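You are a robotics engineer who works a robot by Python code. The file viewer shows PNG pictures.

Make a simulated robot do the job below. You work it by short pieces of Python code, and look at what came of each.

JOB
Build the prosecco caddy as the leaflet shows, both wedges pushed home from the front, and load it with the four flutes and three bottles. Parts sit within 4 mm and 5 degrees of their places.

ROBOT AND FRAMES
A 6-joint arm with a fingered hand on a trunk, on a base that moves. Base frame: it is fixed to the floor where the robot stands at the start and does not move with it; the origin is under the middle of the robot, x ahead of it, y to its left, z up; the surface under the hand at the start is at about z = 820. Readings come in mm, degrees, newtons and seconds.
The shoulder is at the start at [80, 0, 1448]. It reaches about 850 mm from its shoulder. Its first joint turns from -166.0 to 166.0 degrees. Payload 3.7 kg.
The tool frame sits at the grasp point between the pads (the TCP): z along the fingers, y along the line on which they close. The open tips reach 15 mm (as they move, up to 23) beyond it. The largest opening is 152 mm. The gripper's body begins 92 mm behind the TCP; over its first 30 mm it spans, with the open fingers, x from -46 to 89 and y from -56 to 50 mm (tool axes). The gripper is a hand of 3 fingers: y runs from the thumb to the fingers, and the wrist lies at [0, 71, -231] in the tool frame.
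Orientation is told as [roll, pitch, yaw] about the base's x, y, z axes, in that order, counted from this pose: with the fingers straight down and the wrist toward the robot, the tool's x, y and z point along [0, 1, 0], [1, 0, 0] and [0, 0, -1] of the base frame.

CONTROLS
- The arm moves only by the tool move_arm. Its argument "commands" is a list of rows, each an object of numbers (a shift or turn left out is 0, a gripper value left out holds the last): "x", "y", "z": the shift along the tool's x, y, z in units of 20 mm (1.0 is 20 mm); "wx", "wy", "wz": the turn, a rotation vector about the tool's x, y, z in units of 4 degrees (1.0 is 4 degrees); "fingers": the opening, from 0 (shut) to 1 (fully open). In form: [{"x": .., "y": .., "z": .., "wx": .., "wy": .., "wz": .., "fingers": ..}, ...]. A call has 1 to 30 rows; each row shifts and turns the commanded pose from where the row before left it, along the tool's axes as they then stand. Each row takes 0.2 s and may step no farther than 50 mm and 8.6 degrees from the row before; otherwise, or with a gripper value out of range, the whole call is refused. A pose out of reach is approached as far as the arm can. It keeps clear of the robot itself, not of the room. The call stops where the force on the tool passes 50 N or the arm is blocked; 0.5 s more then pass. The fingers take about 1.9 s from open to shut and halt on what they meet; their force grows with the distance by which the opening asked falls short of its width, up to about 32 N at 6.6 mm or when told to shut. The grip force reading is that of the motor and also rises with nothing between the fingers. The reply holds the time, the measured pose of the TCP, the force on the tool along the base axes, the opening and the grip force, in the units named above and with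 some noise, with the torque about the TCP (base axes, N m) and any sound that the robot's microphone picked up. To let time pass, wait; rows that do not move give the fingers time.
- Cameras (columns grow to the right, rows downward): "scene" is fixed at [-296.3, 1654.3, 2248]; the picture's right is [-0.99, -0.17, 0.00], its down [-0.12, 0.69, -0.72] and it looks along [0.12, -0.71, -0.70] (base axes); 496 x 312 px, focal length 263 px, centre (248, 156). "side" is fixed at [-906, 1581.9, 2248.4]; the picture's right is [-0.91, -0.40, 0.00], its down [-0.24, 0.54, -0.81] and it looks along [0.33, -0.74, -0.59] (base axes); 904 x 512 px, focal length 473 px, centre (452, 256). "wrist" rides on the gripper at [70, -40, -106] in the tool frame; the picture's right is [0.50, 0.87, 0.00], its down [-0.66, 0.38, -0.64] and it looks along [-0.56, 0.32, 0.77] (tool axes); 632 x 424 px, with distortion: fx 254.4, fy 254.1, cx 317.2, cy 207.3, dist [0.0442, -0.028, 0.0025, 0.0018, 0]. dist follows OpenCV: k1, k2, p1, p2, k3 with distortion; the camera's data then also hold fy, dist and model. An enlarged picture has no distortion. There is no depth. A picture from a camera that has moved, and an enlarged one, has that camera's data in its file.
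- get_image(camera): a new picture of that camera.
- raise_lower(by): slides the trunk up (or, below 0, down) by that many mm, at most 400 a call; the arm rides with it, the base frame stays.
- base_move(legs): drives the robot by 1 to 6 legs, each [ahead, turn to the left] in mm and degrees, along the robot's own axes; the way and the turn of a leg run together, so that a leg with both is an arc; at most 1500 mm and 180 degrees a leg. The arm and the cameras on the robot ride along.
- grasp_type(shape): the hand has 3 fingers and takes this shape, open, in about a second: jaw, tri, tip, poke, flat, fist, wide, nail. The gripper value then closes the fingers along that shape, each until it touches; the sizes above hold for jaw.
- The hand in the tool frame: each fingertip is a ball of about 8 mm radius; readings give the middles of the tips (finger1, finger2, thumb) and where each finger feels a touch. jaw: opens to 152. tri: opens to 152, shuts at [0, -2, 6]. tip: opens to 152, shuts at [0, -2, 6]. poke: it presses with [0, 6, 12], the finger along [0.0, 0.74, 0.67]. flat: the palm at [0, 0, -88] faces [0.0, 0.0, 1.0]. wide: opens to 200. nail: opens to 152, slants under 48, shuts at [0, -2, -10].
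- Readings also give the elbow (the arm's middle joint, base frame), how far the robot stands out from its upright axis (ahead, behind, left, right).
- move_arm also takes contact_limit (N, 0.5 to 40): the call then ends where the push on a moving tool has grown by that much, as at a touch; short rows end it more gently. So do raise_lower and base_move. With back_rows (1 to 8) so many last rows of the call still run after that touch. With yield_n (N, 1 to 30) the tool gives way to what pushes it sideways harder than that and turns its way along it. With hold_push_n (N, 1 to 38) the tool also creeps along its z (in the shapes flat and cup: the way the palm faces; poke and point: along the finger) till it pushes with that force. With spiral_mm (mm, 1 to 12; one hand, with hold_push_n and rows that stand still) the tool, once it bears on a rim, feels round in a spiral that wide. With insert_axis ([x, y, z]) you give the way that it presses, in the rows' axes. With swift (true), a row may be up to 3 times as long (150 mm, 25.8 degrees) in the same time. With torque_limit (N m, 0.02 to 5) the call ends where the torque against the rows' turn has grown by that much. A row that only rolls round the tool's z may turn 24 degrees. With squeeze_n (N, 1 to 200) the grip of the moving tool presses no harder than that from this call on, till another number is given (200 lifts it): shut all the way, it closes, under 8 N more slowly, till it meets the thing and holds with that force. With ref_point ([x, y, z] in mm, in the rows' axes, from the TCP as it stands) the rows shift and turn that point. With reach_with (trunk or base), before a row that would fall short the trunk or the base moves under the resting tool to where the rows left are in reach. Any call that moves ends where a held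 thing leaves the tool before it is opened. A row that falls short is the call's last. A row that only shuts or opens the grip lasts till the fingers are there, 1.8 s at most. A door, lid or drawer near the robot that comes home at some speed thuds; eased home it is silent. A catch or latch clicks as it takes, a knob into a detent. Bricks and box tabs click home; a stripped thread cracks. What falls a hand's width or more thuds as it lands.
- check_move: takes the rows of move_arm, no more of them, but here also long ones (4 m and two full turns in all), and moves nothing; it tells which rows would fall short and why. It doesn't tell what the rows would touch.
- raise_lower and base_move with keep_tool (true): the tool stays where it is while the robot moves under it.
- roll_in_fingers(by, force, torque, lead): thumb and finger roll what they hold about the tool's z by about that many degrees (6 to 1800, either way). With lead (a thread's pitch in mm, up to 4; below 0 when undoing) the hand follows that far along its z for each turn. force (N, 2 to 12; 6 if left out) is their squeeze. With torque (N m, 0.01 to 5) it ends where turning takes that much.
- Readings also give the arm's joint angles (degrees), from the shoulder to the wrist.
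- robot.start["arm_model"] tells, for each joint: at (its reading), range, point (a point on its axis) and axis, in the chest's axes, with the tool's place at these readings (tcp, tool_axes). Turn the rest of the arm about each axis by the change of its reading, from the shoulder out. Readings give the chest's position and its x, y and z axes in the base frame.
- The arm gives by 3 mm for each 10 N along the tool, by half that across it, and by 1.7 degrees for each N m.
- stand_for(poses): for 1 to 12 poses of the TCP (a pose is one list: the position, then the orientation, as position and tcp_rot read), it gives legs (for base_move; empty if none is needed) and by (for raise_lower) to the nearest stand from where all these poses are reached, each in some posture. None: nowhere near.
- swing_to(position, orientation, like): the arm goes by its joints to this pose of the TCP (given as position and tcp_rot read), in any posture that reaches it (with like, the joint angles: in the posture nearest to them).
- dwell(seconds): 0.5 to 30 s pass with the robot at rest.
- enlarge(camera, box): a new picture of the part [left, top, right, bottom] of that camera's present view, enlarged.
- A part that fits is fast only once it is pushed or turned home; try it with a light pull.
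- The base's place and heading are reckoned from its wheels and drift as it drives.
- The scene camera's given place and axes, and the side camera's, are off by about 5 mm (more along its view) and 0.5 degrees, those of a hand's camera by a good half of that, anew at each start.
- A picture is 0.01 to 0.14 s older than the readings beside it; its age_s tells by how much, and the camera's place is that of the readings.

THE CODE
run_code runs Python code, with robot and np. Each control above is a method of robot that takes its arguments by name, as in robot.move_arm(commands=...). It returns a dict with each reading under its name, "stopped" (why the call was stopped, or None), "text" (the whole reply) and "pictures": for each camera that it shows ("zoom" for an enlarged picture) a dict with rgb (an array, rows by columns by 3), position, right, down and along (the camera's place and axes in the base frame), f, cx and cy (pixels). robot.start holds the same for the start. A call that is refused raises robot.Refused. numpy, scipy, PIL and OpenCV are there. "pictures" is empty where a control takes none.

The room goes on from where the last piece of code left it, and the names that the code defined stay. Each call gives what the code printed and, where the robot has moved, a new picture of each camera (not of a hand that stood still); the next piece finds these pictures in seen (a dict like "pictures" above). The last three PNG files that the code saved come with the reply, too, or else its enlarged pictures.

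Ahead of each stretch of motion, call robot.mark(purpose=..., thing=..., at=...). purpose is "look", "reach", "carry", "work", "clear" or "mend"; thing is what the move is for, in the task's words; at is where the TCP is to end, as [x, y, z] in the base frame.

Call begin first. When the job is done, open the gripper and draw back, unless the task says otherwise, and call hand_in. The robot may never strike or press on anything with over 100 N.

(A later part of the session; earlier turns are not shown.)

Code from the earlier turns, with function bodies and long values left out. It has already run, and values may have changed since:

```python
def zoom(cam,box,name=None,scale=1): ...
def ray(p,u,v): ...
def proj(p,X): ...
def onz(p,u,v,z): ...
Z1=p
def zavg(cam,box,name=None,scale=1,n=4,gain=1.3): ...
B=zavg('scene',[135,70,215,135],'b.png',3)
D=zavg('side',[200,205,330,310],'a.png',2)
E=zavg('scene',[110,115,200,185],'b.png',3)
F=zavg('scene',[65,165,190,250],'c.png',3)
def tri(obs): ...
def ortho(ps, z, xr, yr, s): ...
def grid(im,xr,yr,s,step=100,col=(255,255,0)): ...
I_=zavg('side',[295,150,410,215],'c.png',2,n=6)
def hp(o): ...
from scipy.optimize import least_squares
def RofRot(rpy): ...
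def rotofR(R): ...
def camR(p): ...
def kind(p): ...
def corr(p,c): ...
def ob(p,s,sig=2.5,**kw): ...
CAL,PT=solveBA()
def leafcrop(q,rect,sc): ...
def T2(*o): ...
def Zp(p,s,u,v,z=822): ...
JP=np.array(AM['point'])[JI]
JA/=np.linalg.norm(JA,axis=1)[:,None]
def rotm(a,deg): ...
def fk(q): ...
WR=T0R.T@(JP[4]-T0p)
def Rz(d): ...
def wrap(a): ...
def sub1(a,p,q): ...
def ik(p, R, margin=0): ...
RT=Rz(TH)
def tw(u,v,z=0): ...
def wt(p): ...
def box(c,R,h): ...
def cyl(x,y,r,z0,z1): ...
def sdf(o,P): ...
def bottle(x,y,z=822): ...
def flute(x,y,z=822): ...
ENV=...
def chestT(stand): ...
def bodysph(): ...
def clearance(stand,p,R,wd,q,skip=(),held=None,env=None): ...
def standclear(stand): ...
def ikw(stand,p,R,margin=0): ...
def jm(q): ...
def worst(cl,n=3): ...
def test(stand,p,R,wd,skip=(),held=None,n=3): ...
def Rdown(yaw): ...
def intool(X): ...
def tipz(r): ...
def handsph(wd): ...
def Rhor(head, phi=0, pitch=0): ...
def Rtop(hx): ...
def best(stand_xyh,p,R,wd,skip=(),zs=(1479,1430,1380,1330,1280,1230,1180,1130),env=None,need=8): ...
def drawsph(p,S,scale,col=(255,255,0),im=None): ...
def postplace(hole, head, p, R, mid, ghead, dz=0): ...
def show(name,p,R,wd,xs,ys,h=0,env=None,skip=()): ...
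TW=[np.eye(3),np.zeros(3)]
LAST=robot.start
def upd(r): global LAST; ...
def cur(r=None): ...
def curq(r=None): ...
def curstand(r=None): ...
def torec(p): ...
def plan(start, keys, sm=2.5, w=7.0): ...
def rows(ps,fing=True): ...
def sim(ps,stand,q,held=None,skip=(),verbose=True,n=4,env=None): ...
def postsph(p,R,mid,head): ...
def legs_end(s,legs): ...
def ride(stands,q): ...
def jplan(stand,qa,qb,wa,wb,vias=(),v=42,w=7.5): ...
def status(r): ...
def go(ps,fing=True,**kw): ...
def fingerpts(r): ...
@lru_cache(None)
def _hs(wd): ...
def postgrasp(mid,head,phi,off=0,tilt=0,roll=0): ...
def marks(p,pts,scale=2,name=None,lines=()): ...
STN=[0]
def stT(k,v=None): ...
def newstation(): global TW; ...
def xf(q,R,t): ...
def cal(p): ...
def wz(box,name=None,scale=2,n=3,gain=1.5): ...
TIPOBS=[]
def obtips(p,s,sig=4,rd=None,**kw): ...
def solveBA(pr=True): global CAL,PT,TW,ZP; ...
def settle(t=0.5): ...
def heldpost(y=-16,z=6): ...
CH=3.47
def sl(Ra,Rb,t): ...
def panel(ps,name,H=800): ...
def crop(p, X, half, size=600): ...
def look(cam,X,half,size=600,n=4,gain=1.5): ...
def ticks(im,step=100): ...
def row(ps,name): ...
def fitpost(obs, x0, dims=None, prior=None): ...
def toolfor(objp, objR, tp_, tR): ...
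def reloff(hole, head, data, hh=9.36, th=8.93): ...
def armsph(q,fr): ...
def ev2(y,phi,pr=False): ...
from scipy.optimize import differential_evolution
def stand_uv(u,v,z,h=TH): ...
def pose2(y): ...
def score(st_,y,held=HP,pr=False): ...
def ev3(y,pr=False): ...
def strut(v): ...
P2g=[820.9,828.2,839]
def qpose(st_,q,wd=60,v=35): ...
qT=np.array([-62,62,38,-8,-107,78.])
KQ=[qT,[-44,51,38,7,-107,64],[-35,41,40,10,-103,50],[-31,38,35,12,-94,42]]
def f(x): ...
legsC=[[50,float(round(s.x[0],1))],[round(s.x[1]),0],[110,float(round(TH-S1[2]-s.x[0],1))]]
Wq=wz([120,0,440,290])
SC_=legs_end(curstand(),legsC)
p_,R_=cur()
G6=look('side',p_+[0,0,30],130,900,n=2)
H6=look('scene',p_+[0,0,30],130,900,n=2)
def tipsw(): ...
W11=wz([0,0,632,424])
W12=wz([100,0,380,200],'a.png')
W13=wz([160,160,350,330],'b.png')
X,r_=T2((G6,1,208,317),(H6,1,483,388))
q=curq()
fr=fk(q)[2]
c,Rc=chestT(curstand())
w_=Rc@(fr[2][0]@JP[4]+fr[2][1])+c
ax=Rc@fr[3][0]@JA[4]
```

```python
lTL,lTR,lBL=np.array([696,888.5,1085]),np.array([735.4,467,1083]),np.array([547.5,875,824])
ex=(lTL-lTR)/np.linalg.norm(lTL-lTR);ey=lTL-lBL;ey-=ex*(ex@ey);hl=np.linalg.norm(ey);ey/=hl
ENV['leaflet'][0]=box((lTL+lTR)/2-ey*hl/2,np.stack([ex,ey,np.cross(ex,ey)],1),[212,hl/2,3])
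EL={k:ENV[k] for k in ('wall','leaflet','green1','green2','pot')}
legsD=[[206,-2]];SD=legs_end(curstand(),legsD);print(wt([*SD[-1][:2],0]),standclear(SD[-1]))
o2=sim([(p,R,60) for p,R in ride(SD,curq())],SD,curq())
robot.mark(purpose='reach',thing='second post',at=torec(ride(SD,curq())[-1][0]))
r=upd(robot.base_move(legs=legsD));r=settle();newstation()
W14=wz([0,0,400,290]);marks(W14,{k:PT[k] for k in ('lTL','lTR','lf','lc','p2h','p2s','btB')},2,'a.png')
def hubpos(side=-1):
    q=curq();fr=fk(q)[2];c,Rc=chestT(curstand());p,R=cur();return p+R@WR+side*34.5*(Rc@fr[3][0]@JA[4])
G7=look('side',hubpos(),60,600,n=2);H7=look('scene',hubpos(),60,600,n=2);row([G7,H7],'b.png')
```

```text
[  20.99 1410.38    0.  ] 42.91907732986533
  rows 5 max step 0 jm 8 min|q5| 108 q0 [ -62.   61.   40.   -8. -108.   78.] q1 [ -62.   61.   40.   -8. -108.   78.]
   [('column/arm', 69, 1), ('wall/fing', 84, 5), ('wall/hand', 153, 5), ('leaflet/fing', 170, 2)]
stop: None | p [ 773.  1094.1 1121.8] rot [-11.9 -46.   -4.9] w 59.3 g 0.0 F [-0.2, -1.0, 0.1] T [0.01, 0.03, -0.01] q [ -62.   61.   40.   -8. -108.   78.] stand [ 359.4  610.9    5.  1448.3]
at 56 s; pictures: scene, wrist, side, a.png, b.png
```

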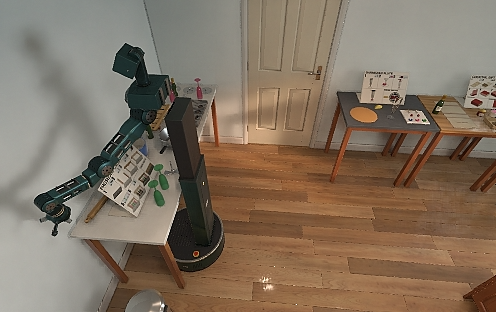

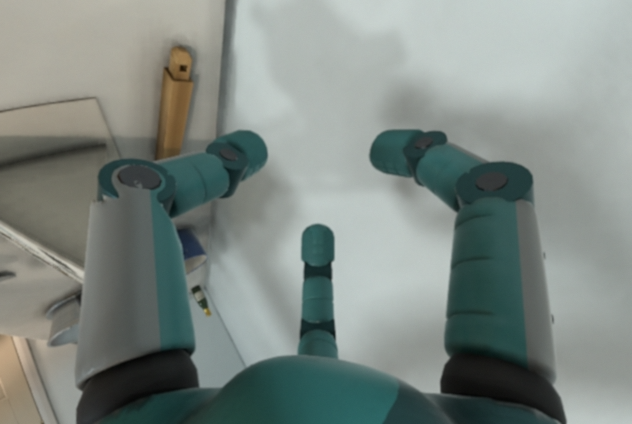

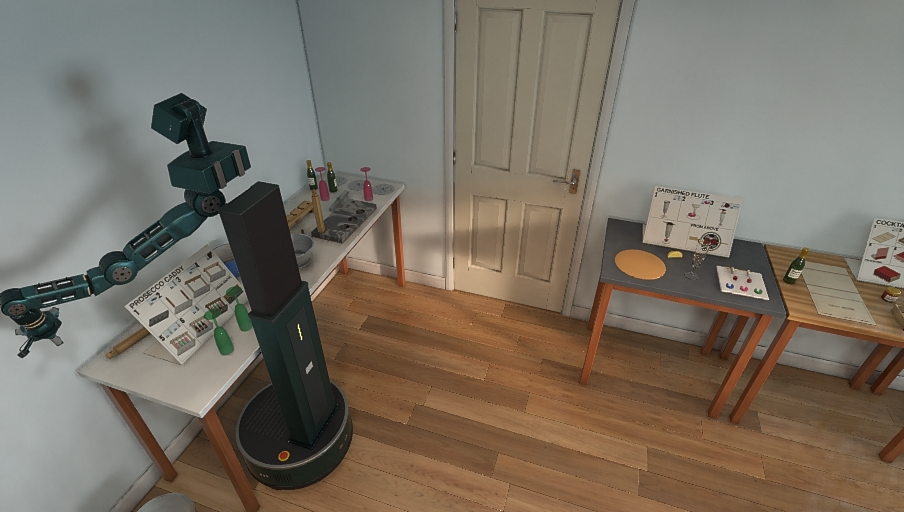

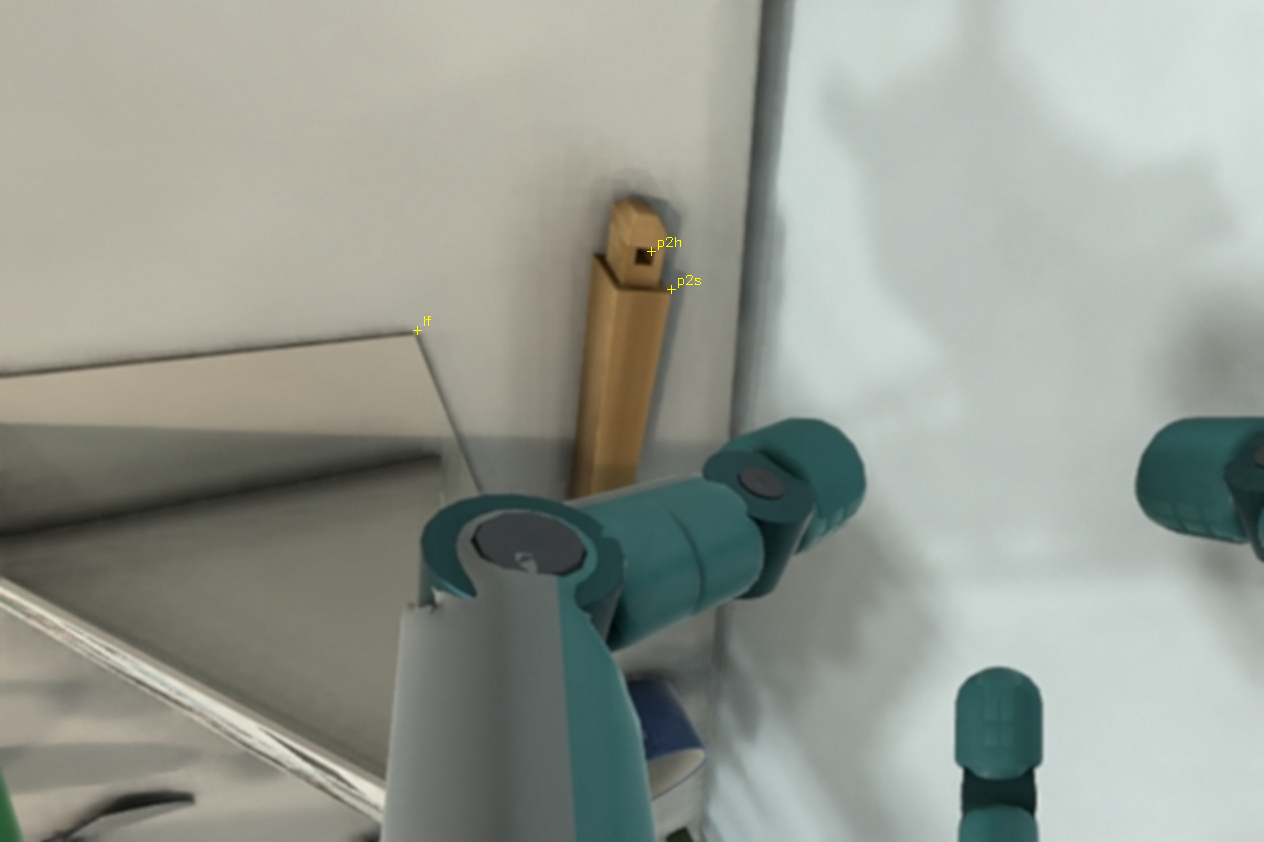

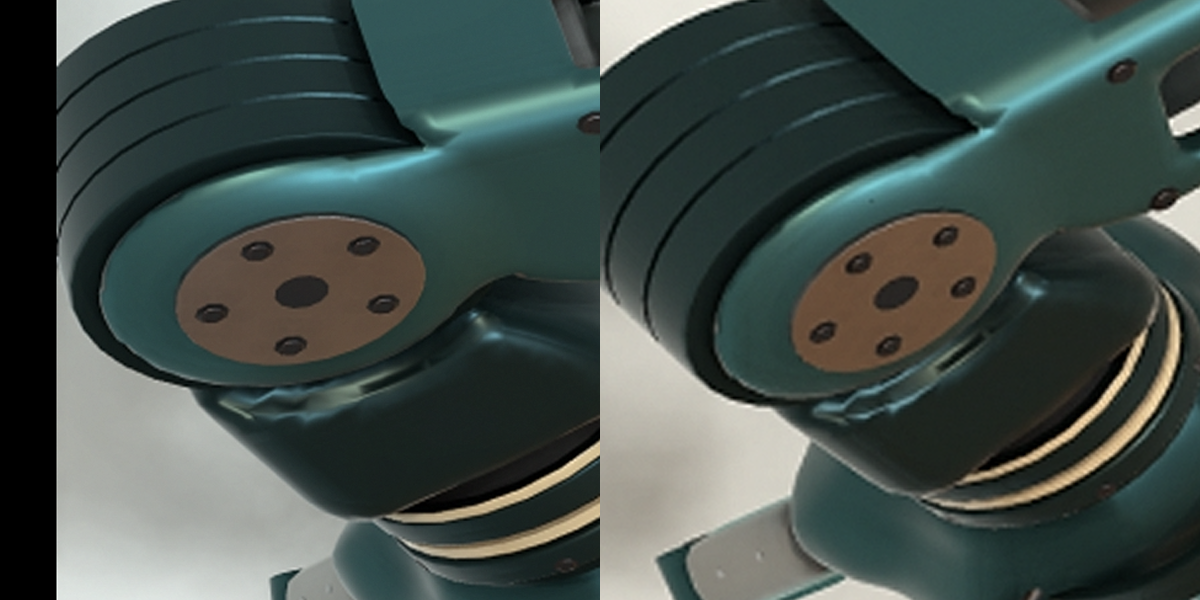

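```python
def obhub(p,u,v,side=-1,sig=6):
    X=TW[0].T@(hubpos(side)-TW[1]);TIPOBS.append((X,STN[0],p,u,v,sig))
obhub(G7,302,291);obhub(H7,296,293)
ob(W14,2,2.5,lf=(417,333),p2h=(644,256),p2s=(669,291))
solveBA(False)
S2=curstand();print(np.round(S2,1),wt([*S2[:2],0]))
a_,b_=tw(404,1445,824),tw(374,1445,1080);e=(b_-a_)/np.linalg.norm(b_-a_);n_=np.cross(e,RT[:,1])
ENV['leaflet']=[ENV['leaflet'][0],box((a_+b_)/2-np.sign(n_@RT[:,0])*n_*5,np.stack([e,RT[:,1],n_],1),[129,130,5])]
EL={k:ENV[k] for k in ('wall','leaflet','green1','green2','pot')}
print('post2 edges',[wt(Zp(W14,2,u,v,849.5)) for u,v in ((619,288),(669,291),(594,480),(638,478))],wt(Zp(W14,2,594,253,822.4)))
def ev4(y,pr=False):
    st_=(*S2[:3],y[0]);p,R=postgrasp(P2g,84.7,0,y[1],y[2],y[3]);w=wt(p)
    return score(st_,[w[0],w[1],w[2],0,y[3],y[2]],pr=pr)
for rl in (-8,-10,-12,-14):
    s=differential_evolution(lambda y:-ev4([*y,rl]),[(1400,1476),(-8,15),(-5,5)],popsize=8,maxiter=15,seed=1,polish=False);print(rl,s.x,end=' ');ev4([*s.x,rl],True)
```

```text
cost 36.4 419 {'plate': np.float64(852.6900708382811), 'table': np.float64(822.2470907653794), 'rail': np.float64(852.5052666746684)} 
 {'side': array([-2.24, -2.76, -2.04, -0.29,  0.24,  0.01]), 'scene': array([ 0.95, -2.09, -8.21, -0.06, -0.11, -0.16]), 'wrist': array([-0.96,  0.3 ,  0.6 , -0.15, -0.04, -0.15])} 
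 {0: array([0., 0., 0.]), 1: array([ 9.55, -3.44,  0.29]), 2: array([2.05, 0.11, 0.04]), 3: array([18.46,  6.34,  0.51]), 4: array([18.86,  9.88,  0.36])}
[ 363.   610.1    5.1 1448.3] [  15.04 1409.38    0.  ]
post2 edges [array([ 497.65, 1694.33,  849.5 ]), array([ 521.92, 1689.74,  849.5 ]), array([ 471.11, 1553.85,  849.5 ]), array([ 497.72, 1545.26,  849.5 ])] [ 496.73 1692.72  822.4 ]
-8 [1474.01   -7.8     4.87] 14.7 [ 495. 1576.  846.    0.   -8.    5.] [-18.  36.  30.  18. -93.  23.] [(('wall', 'arm'), 15), (('leaflet', 'arm'), 16), (('leaflet', 'fing'), 19)]
-10 [1475.62   -0.35    1.68] 19.5 [ 497. 1584.  846.    0.  -10.    2.] [-21.  38.  27.  16. -91.  27.] [(('leaflet', 'arm'), 19), (('wall', 'arm'), 20), (('leaflet', 'fing'), 24)]
-12 [1475.08    4.76   -1.34] 19.5 [ 497. 1589.  846.    0.  -12.   -1.] [-23.  38.  27.  14. -89.  31.] [(('leaflet', 'arm'), 20), (('wall', 'arm'), 25), (('leaflet', 'fing'), 29)]
-14 [1473.62   10.15   -3.88] 18.5 [ 498. 1595.  847.    0.  -14.   -4.] [-25.  39.  26.  12. -88.  35.] [(('leaflet', 'arm'), 19), (('wall', 'arm'), 30), (('leaflet', 'fing'), 34)]
at 56 s; pictures: none, as the robot has not moved
```

```python
P2g=tw(490.5,1587,839);pg2,Rg2=postgrasp(P2g,84.9,0,1,1,-10.5)
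robot.mark(purpose='reach',thing='second post',at=torec(cur()[0]+[0,0,27]))
r=upd(robot.raise_lower(by=27));status(r)
S2=curstand()
pre2=pg2+RT@[5,14,36];Rpre2=pose2([0,0,0,0,-14,-3])[1]
ps=plan((*cur(),60),[qpose(S2,q,62,v) for q,v in zip(KQ[1:3],(35,30))]+[(pre2,Rpre2,62,18)],sm=2)
o=sim(ps,S2,curq(),n=6)
o2=sim(plan((pre2,Rpre2,62),[(pg2,Rg2,62,8)]),S2,o['q'],n=6)
if o and o['cl']>18:
    robot.mark(purpose='reach',thing='second post',at=torec(pre2))
    r=go(ps);r=settle()
    W15=wz([60,0,572,340],'a.png')
    p_,R_=cur();G8=look('side',p_+[-40,0,150],190,900,n=2);H8=look('scene',p_+[-40,0,150],190,900,n=2)
    c,Rc=chestT(curstand());As=armsph(curq(),fk(curq())[2]);As[:,:3]=As[:,:3]@Rc.T+c
    row([drawsph(G8,As[6:],1),drawsph(H8,As[6:],1)],'b.png')
```

```text
stop: None | p [ 775.5 1094.3 1148.8] rot [-11.7 -46.2  -4.9] w 59.3 g 0.0 F [0.0, 0.8, 0.2] T [0.0, -0.02, -0.01] q [ -62.   61.   39.   -8. -108.   78.] stand [ 364.   607.9    5.1 1473.1]
  rows 16 max step 4 jm 5 min|q5| 101 q0 [ -62.   61.   40.   -8. -108.   78.] q1 [ -26.   33.   45.   13. -101.   38.]
   [('leaflet/arm', 19, 16), ('wall/arm', 28, 16), ('table/fing', 36, 16), ('leaflet/fing', 42, 16), ('wall/fing', 45, 8), ('wall/hand', 48, 16)]
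  rows 8 max step 4 jm 14 min|q5| 92 q0 [ -26.   33.   45.   13. -101.   38.] q1 [-22.  37.  29.  16. -92.  28.]
   [('table/fing', 3, 8), ('leaflet/arm', 14, 5), ('wall/arm', 21, 8), ('leaflet/fing', 24, 8), ('leaflet/hand', 38, 8), ('wall/hand', 43, 8)]
stop: None | p [830.2 844.2 881.2] rot [ -2.9 -13.8  -5.3] w 60.5 g 0.0 F [-0.6, 0.2, 0.1] T [0.04, 0.0, 0.01] q [ -26.   33.   46.   14. -102.   37.] stand [ 363.9  608.1    5.1 1473.6]
  err [-0.3 -0.1 -1. ] [ 0.1  0.2 -0. ]
stop: None | p [830.1 844.2 881.3] rot [ -2.9 -13.8  -5.4] w 60.5 g 0.1 F [0.1, -0.2, 0.4] T [-0.02, 0.0, -0.01] q [ -26.   33.   46.   14. -102.   37.] stand [ 364.   608.     5.1 1473.6]
at 61 s; pictures: scene, wrist, side, a.png, b.png
```

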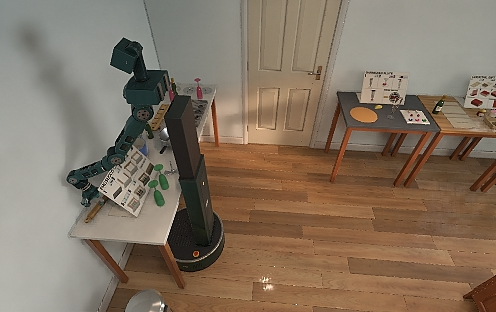

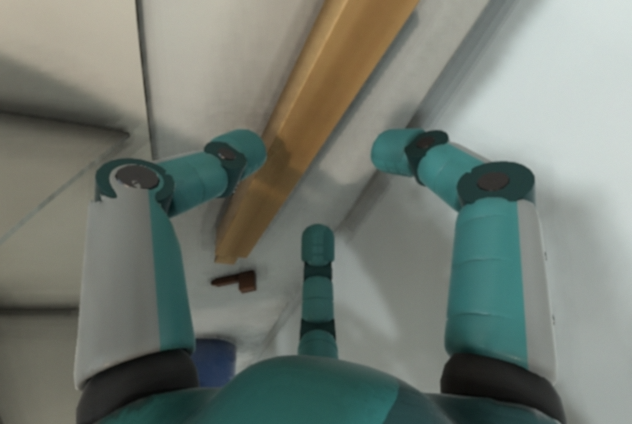

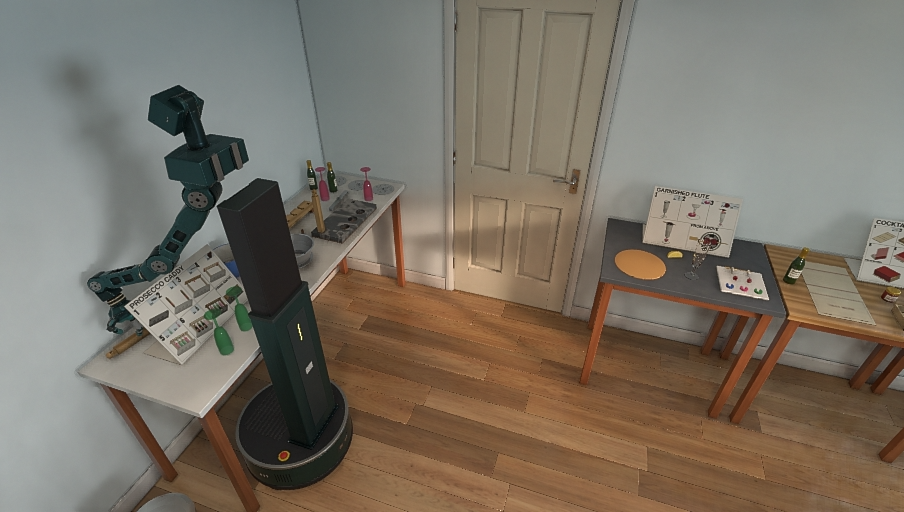

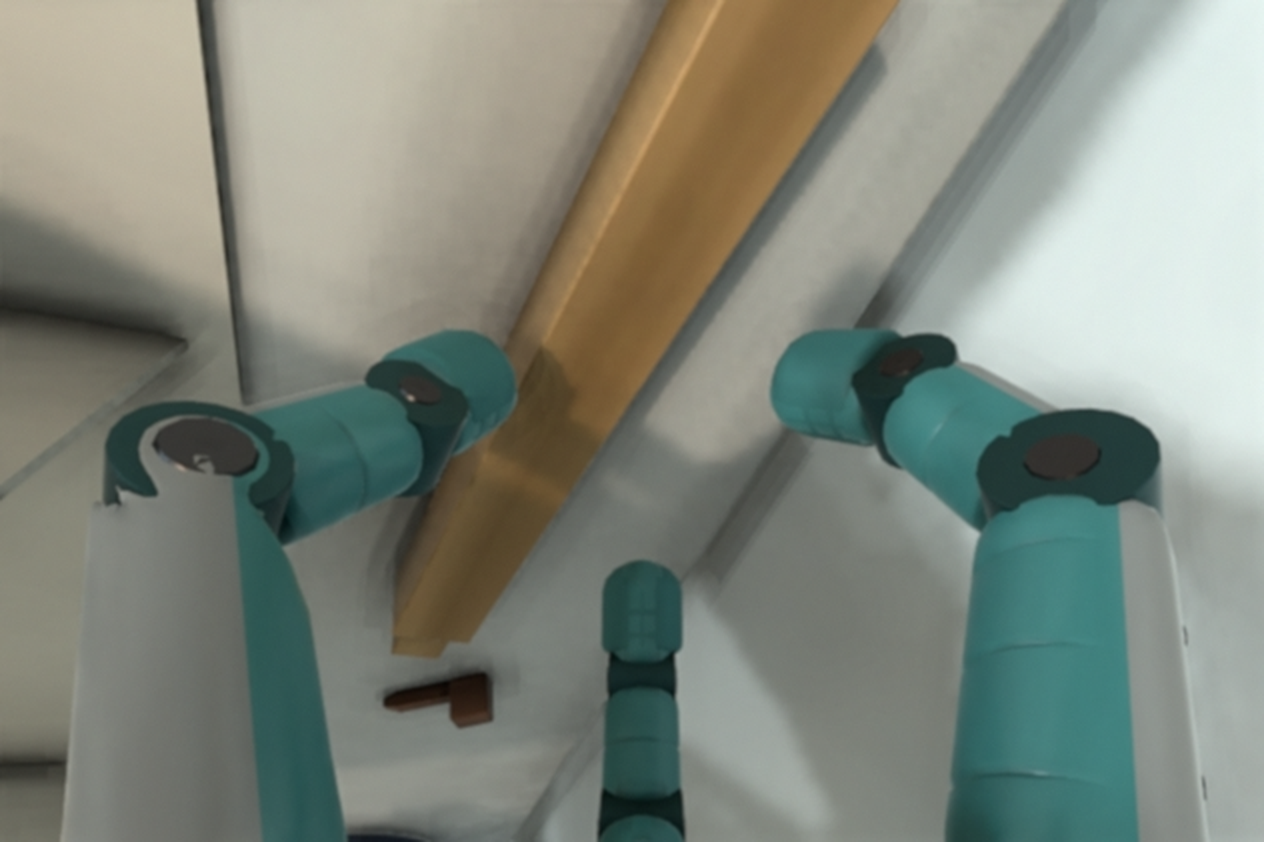

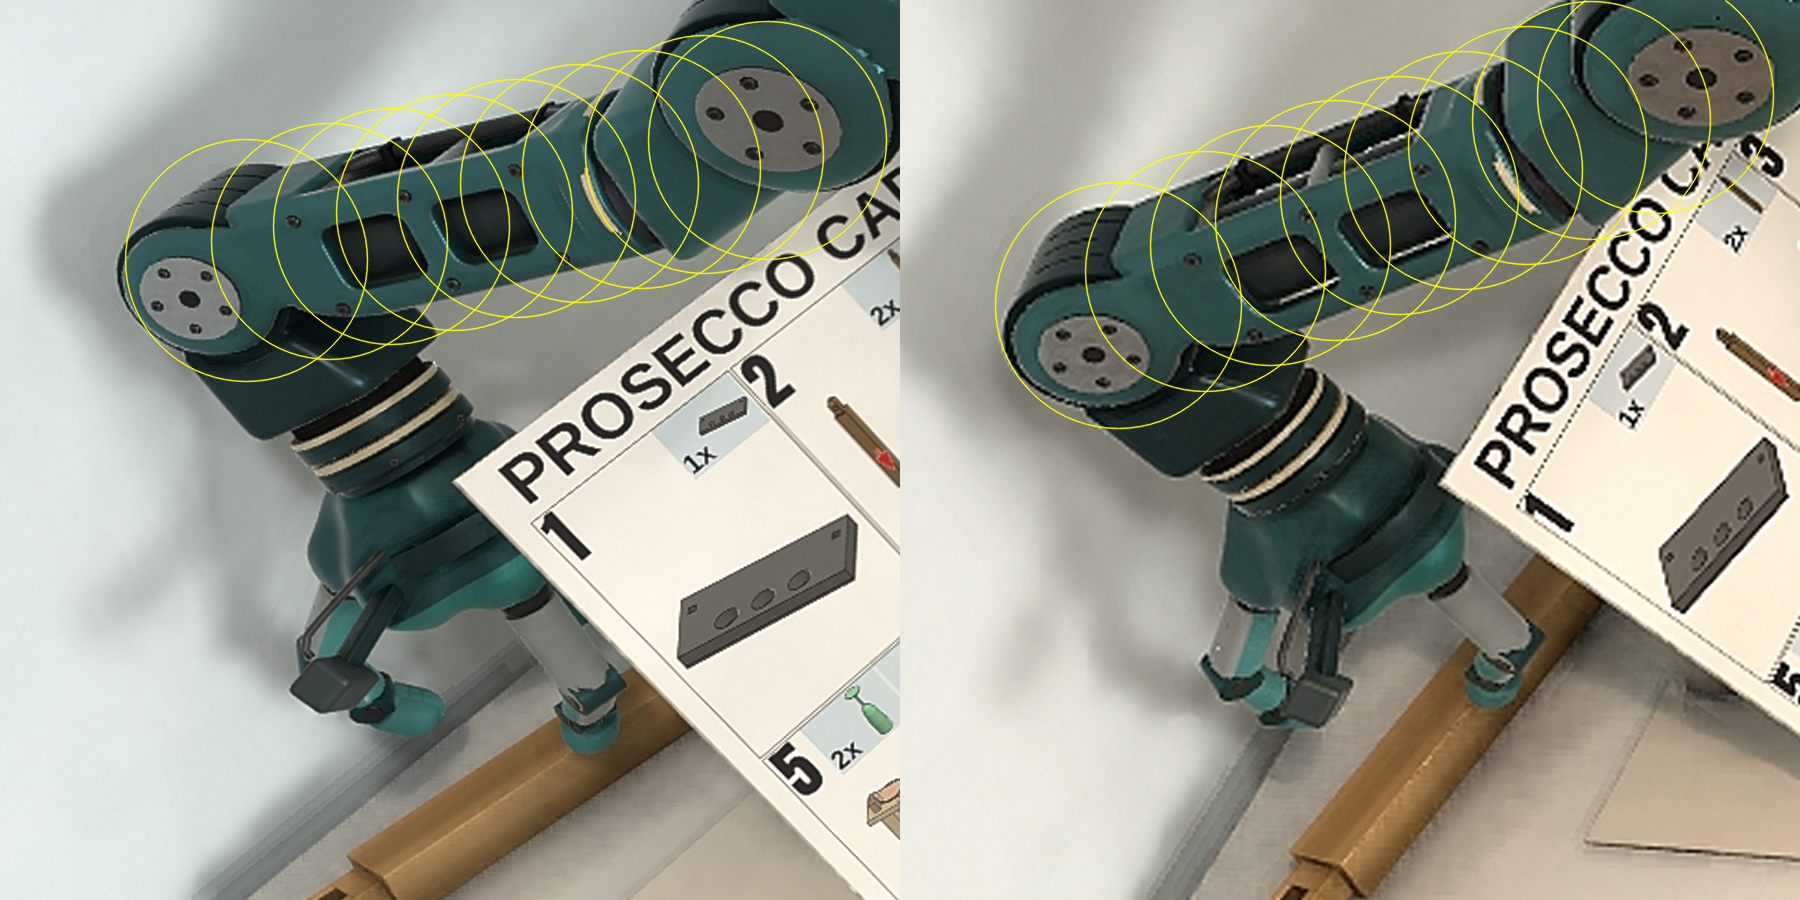

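```python
print([wt(Zp(W15,2,u,v,849.5)) for u,v in ((720,0),(898,0),(404,638),(470,642))],wt(Zp(W15,2,668,0,822.3)))
print('gusset',wt(Zp(W15,2,187,345,825)),'plate edge',wt(Zp(W15,2,197,0,825)),wt(Zp(W15,2,238,398,825)),'gusset2',wt(Zp(W15,2,60,763,825)))
Ww=look('wrist',Zp(W15,2,445,700,832),36,900,gain=2.2);row([Ww],'a.png')
```

```text
[array([ 492.79, 1676.54,  849.5 ]), array([ 522.11, 1686.27,  849.5 ]), array([ 460.08, 1480.89,  849.5 ]), array([ 483.11, 1479.11,  849.5 ])] [ 491.92 1671.46  822.3 ]
gusset [ 401.96 1573.27  825.  ] plate edge [ 412.78 1645.69  825.  ] [ 411.4  1558.89  825.  ] gusset2 [ 320.1  1323.81  825.  ]
at 61 s; pictures: a.png
```

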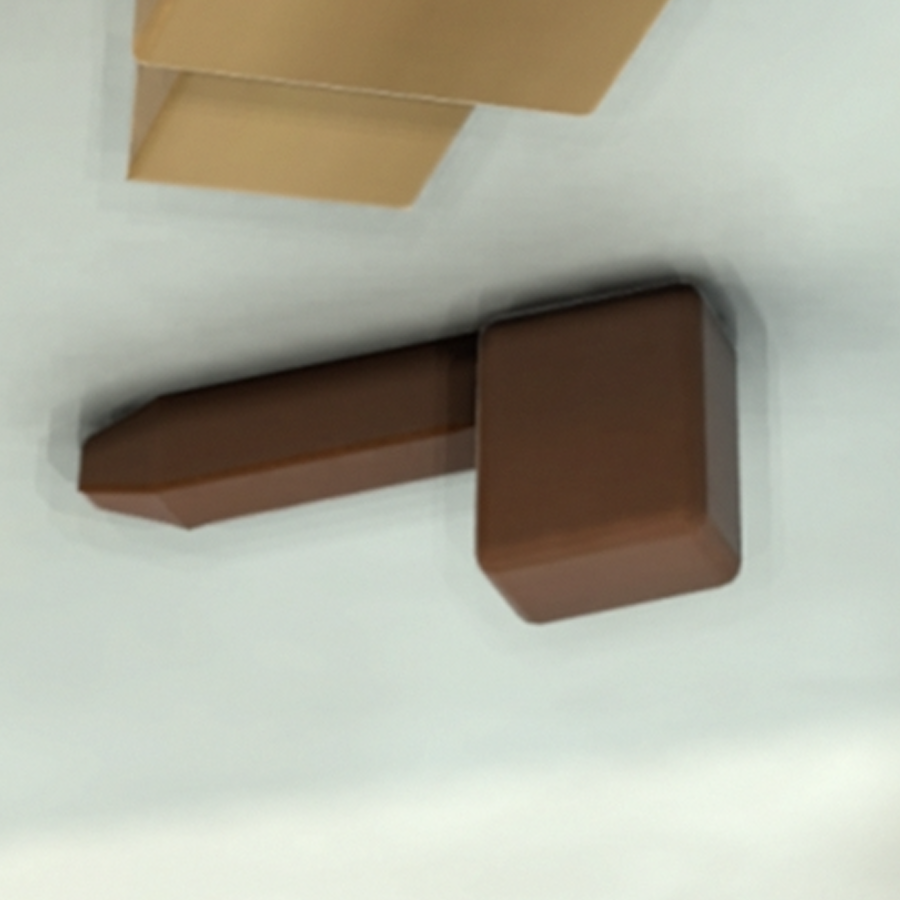

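```python
ZT=822.3
def wedgepts(x):
    R=Rz(x[2]);o=np.array([x[0],x[1],ZT]);hl_,hw,hh,tl,tw_,th,tp,tz0,tz1,ty=x[3:]
    d={'nbf':(0,-hw,0),'nbb':(-hl_,-hw,0),'ntb':(-hl_,-hw,hh),'ntf':(0,-hw,hh),'ftb':(-hl_,hw,hh),'ftf':(0,hw,hh),'fbb':(-hl_,hw,0),'fbf':(0,hw,0),
       'tnb':(tl,-tw_,0),'tnt':(tl,-tw_,th),'tft':(tl,tw_,th),'pnb':(tl+tp,-ty,tz0),'pnt':(tl+tp,-ty,tz1)}
    return {k:o+R@np.array(v) for k,v in d.items()}
pk={'nbf':(479,323),'nbb':(701,278),'ntb':(708,526),'ntf':(474,568),'ftb':(744,582),'ftf':(530,628),'fbb':(738,345),'tnb':(160,396),'tnt':(158,492),'tft':(189,529),'pnb':(82,442),'pnt':(79,491)}
c=cal(Ww);o_=tw(490,1385)
s=least_squares(lambda x:np.concatenate([proj(c,wedgepts(x)[k])-v for k,v in pk.items()]+[[(x[12]-2)*5]]),[o_[0],o_[1],175,18,6,21,28,4,8.5,7,2,6,2]);print(s.x,np.round(s.fun));WG2=s.x.copy();print(wt([*WG2[:2],0]))
P2g=tw(490.8,1587,839);pg2,Rg2=postgrasp(P2g,84.7,0,1,1,-10.5)
ps=plan((*cur(),61),[(pg2+RT@[3,6,14],sl(cur()[1],Rg2,0.7),61,9),(pg2,Rg2,61,6)],sm=1.5)
o=sim(ps,curstand(),curq(),n=6)
print([np.round(wt(pg2+Rg2@np.array(t)),1) for t in LAST['fingertips']])
```

```text
[835.62 637.38 209.12  17.85   6.18  21.09  26.64   3.84   8.01   7.     1.47   5.7    2.  ] [ 2. -2. -1.  0. -1. -3.  3.  1.  2.  2. -6.  1.  0. -1.  2.  3. -3. -1.  1.  1.  1.  0. -1. -0.  0.]
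[ 488.25 1394.31    0.  ]
  rows 7 max step 4 jm 15 min|q5| 91 q0 [ -26.   34.   45.   14. -101.   38.] q1 [-22.  37.  29.  16. -91.  29.]
   [('table/fing', 3, 7), ('leaflet/arm', 17, 5), ('wall/arm', 21, 7), ('leaflet/fing', 25, 7), ('leaflet/hand', 39, 7), ('wall/hand', 42, 4)]
[array([ 523.4, 1616. ,  844.8]), array([ 510.8, 1549.6,  842.3]), array([ 460.6, 1592.8,  833.2])]
at 61 s; pictures: none, as the robot has not moved
```

```python
robot.mark(purpose='reach',thing='second post',at=torec(pg2))
r=go(ps,contact_limit=5)
p_,R_=cur();print([np.round(wt(p_+R_@np.array(t)),1) for t in LAST['fingertips']],r.get('touch'))
```

```text
stop: None | p [828.1 829.8 847.7] rot [  0.6 -10.4  -5. ] w 60.5 g 0.0 F [-0.4, -0.5, 0.3] T [0.01, -0.01, 0.0] q [-22.  38.  28.  16. -91.  28.] stand [ 363.9  609.6    5.1 1473.7]
  err [ 1.  -0.   1.5] [-0.4  0.1  0.2]
[array([ 524.3, 1615.9,  846. ]), array([ 511.9, 1549.5,  843.9]), array([ 461.5, 1592.5,  834.7])] None
at 63 s; pictures: scene, wrist, side
```

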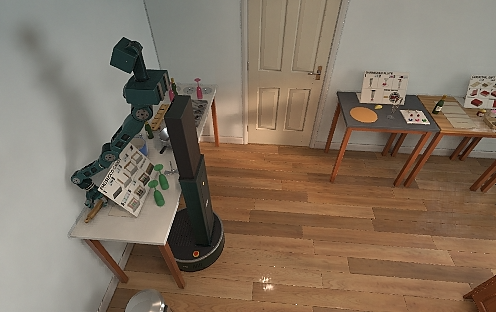

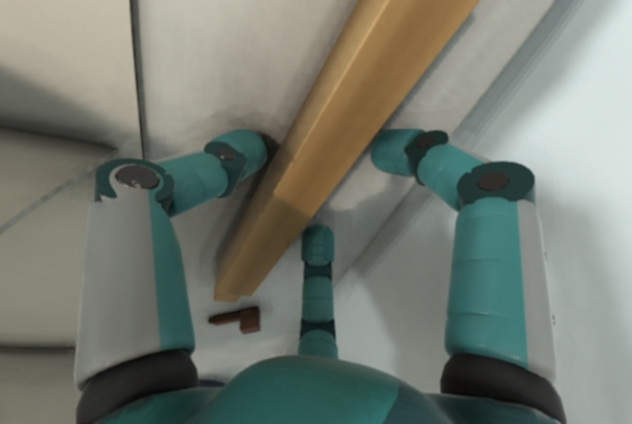

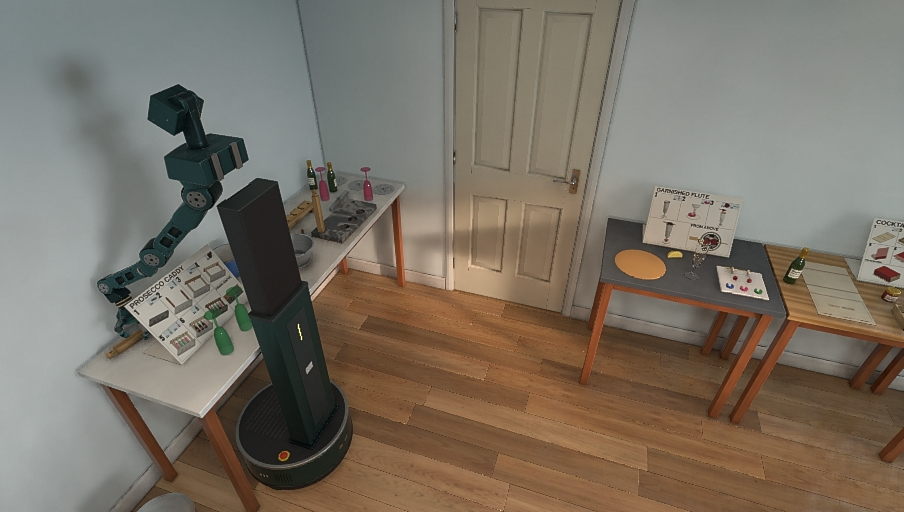

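```python
p_,R_=cur()
rw=rows([(p_,R_,61),(p_+[-0.5,0,-2.2],R_,56)])+[{'fingers':0.0}]
r=upd(robot.move_arm(commands=rw,squeeze_n=18));status(r);print(r['fingertips'],r.get('touch'))
r=settle(1.2);print(r['fingertips'],r.get('touch'))
```

```text
stop: None | p [827.3 829.  845.5] rot [  0.6 -10.4  -5. ] w 35.2 g 0.0 F [0.6, -0.5, 1.6] T [-0.04, 0.02, 0.0] q [-22.  39.  26.  16. -90.  28.] stand [ 363.9  609.4    5.1 1473.7]
[[19.7, 11.8, 7.6], [-19.9, 11.1, 7.1], [0.5, -30.8, 7.0]] [[19.9, 4.9, 5.1], [-19.0, 4.3, 6.6], [-0.4, -25.1, 8.1]]
stop: None | p [826.9 829.3 845.6] rot [  0.6 -10.3  -5.1] w 30.1 g 18.0 F [1.7, 0.8, 1.3] T [0.03, 0.03, -0.03] q [-22.  39.  26.  16. -90.  28.] stand [ 363.8  609.5    5.1 1473.7]
[[11.4, 5.8, 8.1], [-16.1, 9.0, 5.1], [0.7, -33.8, 6.6]] [[10.5, -0.7, 7.1], None, [0.0, -28.1, 6.2]]
at 66 s; pictures: scene, wrist, side
```

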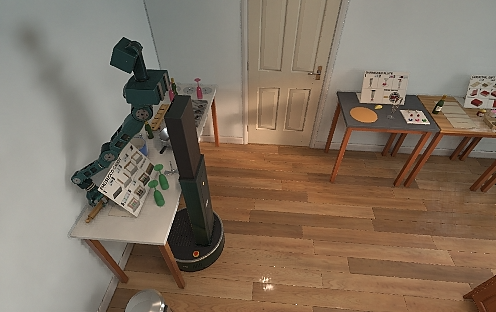

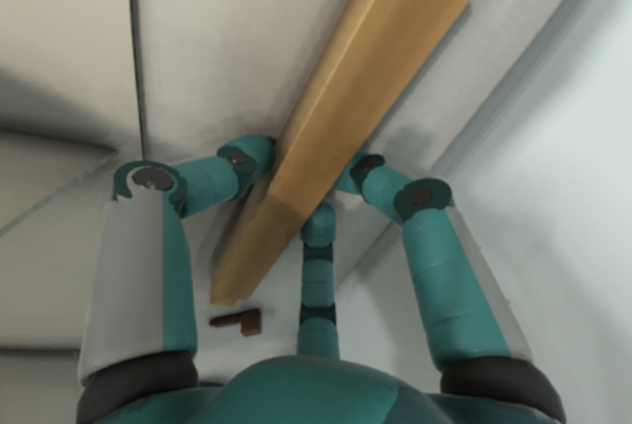

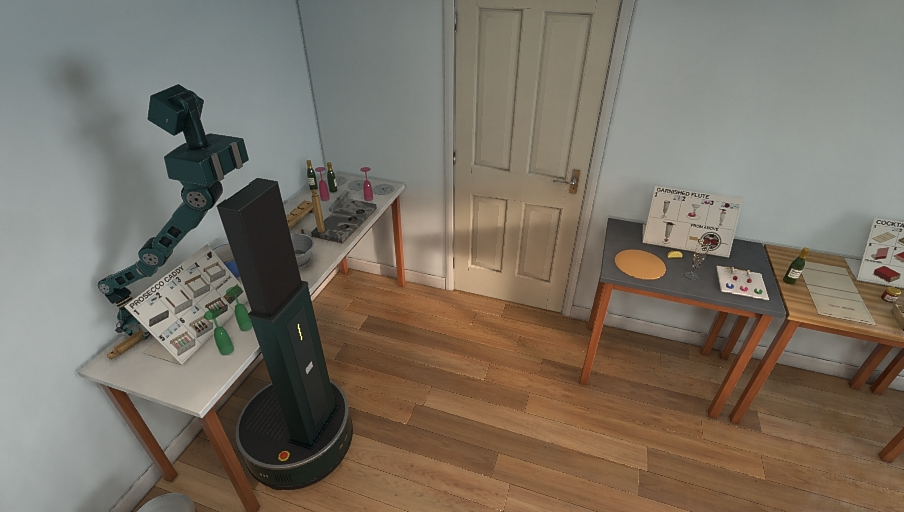

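```python
r=upd(robot.move_arm(commands=[{'fingers':0.0}]+[{}]*5,squeeze_n=200));status(r);print(r['fingertips'],r.get('touch'))
r=settle(0.5);print(r['fingertips'],r.get('touch'))
```

```text
stop: None | p [826.8 829.1 845.5] rot [  0.6 -10.3  -5. ] w 30.2 g 32.1 F [-0.2, 1.1, 0.6] T [0.03, 0.03, 0.02] q [-22.  39.  26.  16. -90.  28.] stand [ 363.6  609.5    5.1 1473.7]
[[4.3, 2.9, 4.1], [-5.8, 3.0, 0.1], [0.3, -34.8, 7.3]] [[4.7, -1.4, 6.7], [-2.8, 0.2, 5.4], [-0.3, -31.4, 6.9]]
stop: None | p [826.8 829.1 845.5] rot [  0.6 -10.3  -5. ] w 30.2 g 32.2 F [0.2, 0.6, 1.1] T [-0.01, 0.06, 0.0] q [-22.  39.  26.  16. -90.  28.] stand [ 363.6  609.5    5.1 1473.7]
[[4.3, 2.9, 4.1], [-5.8, 3.0, 0.1], [0.3, -34.8, 7.3]] [[4.0, -0.7, 7.3], [-2.7, 0.3, 4.5], [-0.2, -31.2, 6.5]]
at 68 s; pictures: scene, wrist, side
```

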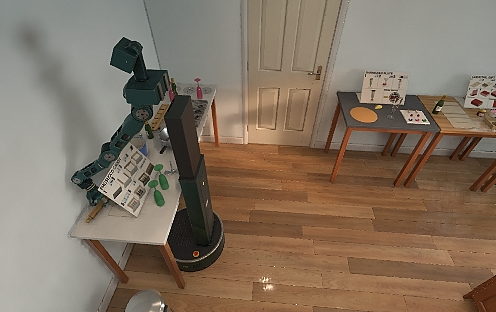

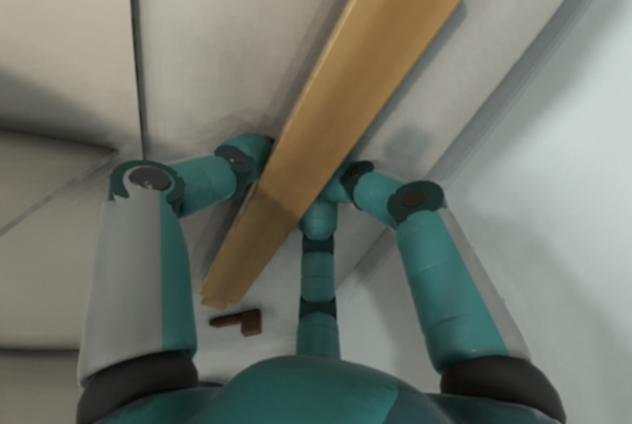

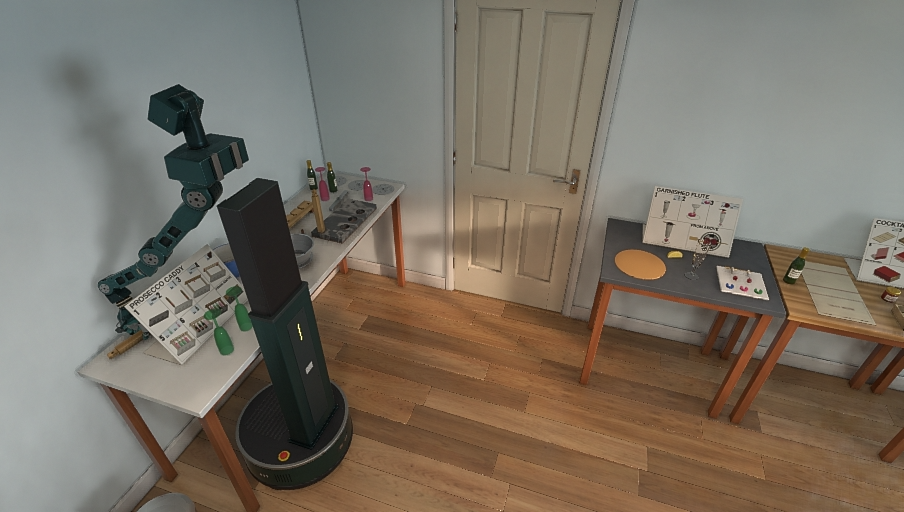

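```python
HP=heldpost(-16);S2=curstand();p_,R_=cur()
ENV['wedge2']=[box([*(WG2[:2]+Rz(WG2[2])[:2,0]*8),833],Rz(WG2[2]),[26,6.2,10.6])]
ENV['wedge1']=[box([710,-74,833],Rz(-47),[26,6.2,10.6])]
keys=[(p_+RT@[4,5,16],sl(R_,Rpre2,0.2),30,8),(pre2+[0,0,4],Rpre2,30,16)]+[qpose(S2,q,30,v) for q,v in zip(KQ[2::-1],(25,35,35))]
psO=plan((p_,R_,30),keys,sm=1.5);o=sim(psO,S2,curq(),held=HP,n=8)
print(np.round([min((HP[:,:3]@R.T+p)[:,2]) for p,R,_ in psO]))
hR=PT['hR'].copy();print(hR,PT['hL'])
S3=(40,-415,4,S2[3]);Ri=Rhor(CH);pi_=hR+[0,0,103]-Ri@[0,-16,6]
for dz in (0,70): test(S3,pi_+[0,0,dz],Ri,30)
def f(x):
    e=legs_end(S2,[[-170,0],[-200,x[0]],[x[1],0],[x[2],S3[2]-S2[2]-x[0]]])[-1];return [e[0]-S3[0],e[1]-S3[1],x[2]*0.01]
s=least_squares(f,[80,-800,0]);print(s.x)
legsE=[[-170,0],[-200,float(round(s.x[0],1))],[round(s.x[1]),0],[0,float(round(S3[2]-S2[2]-s.x[0],1))]];SE=legs_end(S2,legsE);print(legsE,np.round(SE[-1]))
o2=sim([(p,R,30) for p,R in ride(SE,qT)],SE,qT,held=HP,n=6);print([round(standclear(s)) for s in SE[::4]])
```

```text
rows 17 max step 6 jm 5 min|q5| 91 q0 [-22.  38.  27.  16. -91.  28.] q1 [ -62.   62.   38.   -8. -107.   78.]
   [('table/held', -3, 0), ('table/fing', 5, 0), ('leaflet/arm', 18, 4), ('wall/arm', 19, 2), ('legs/held', 27, 0), ('leaflet/fing', 27, 0), ('leaflet/hand', 39, 0), ('wall/hand', 41, 2)]
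[ 835.  838.  845.  853.  863.  872.  880.  889.  905.  929.  953.  978. 1004. 1028. 1054. 1080. 1104. 1112.]
[ 609.48 -425.11  852.69] [589.55 -89.54 852.82]
   [ 28.  11.  40. 104. -73. -41.] jm 38 [(('pink2', 'fing'), 21), (('plate', 'fing'), 43), (('plate', 'hand'), 55)]
   [-152.  -46.   40.  -68.  -88.  -85.] jm 12 [(('pink2', 'fing'), 21), (('plate', 'fing'), 43), (('plate', 'hand'), 55)]
   [ 28.   1.  72.  97. -69. -18.] jm 47 [(('pink2', 'fing'), 31), (('pink2', 'hand'), 57), (('column', 'arm'), 69)]
   [-152.  -63.   72.  -68.  -93.  -98.] jm 3 [(('pink2', 'fing'), 31), (('pink2', 'hand'), 57), (('column', 'arm'), 69)]
[  83.   -876.65    0.  ]
[[-170, 0], [-200, 83.0], [-877, 0], [0, -84.1]] [  40. -415.    4. 1474.]
  rows 55 max step 0 jm 9 min|q5| 107 q0 [ -62.   62.   38.   -8. -107.   78.] q1 [ -62.   62.   38.   -8. -107.   78.]
   [('column/arm', 69, 17), ('leaflet/held', 95, 1), ('wall/held', 110, 0), ('wall/fing', 129, 0), ('postL/held', 148, 55), ('postL/fing', 167, 55)]
[57, 106, 146, 200, 221, 212, 232, 251, 270, 290, 155, 155, 155, 155]
at 68 s; pictures: none, as the robot has not moved
```

```python
robot.mark(purpose='carry',thing='second post',at=torec(psO[-1][0]))
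r=go(psO,fing=False);print(r['fingertips'],r.get('touch'))
```

```text
stop: None | p [ 774.  1095.7 1147.3] rot [-11.4 -46.   -5.1] w 30.4 g 31.9 F [0.0, 0.7, -1.7] T [0.01, -0.02, 0.0] q [ -62.   61.   40.   -8. -108.   78.] stand [ 364.1  609.8    5.1 1473.7]
  err [-2.9 -0.4  0. ] [ 0.4 -0.3 -0.2]
[[4.3, 2.9, 4.1], [-5.8, 3.0, 0.1], [0.3, -34.8, 7.3]] [[2.8, -0.6, 6.2], None, [-0.3, -29.7, 7.1]]
at 71 s; pictures: scene, wrist, side
```

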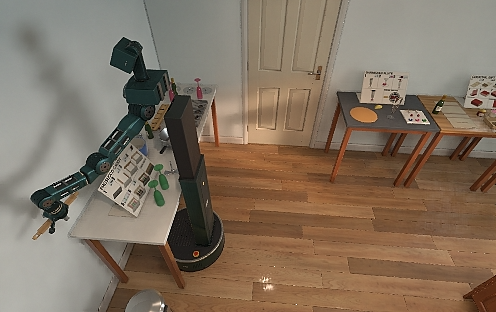

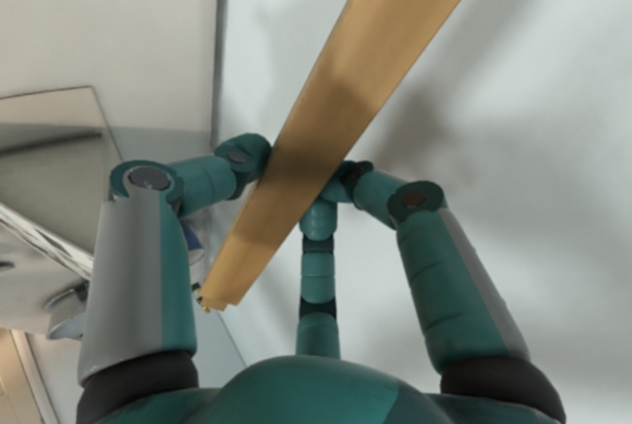

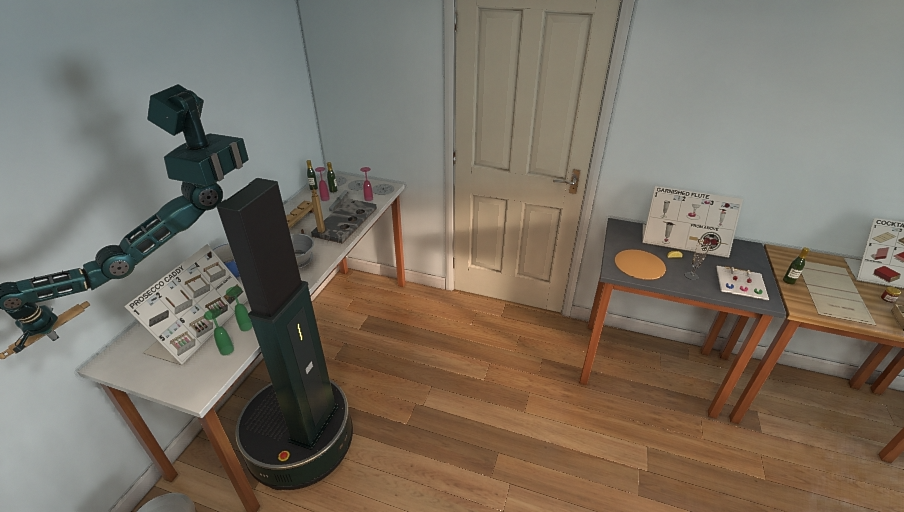

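```python
SE=legs_end(curstand(),legsE)
robot.mark(purpose='carry',thing='second post',at=torec(ride(SE,curq())[-1][0]))
r=upd(robot.base_move(legs=legsE));r=settle();newstation()
def elbpos(side=-1,off=48):
    q=curq();fr=fk(q)[2];c,Rc=chestT(curstand());return TW[0]@np.array(LAST['elbow'])+TW[1]+side*off*(Rc@fr[1][0]@JA[2])
G7=look('side',hubpos(),90,600,n=2);H7=look('scene',hubpos(),90,600,n=2);row([G7,H7],'b.png')
W16=wz([0,0,632,424]);marks(W16,{k:PT[k] for k in ('BL','FR','BR','wL','wM','wR','hR','rhL','rhR','btA','btB','pk1','pk2','pin')},2,'a.png')
```

```text
stop: None | p [ 515.3   99.8 1146.4] rot [-11.7 -45.9  -5.6] w 30.4 g 32.0 F [0.4, 1.0, -1.4] T [0.04, -0.01, 0.0] q [ -62.   61.   39.   -8. -107.   78.] stand [  99.  -381.9    4.4 1474.3]
at 85 s; pictures: scene, wrist, side, b.png, a.png
```

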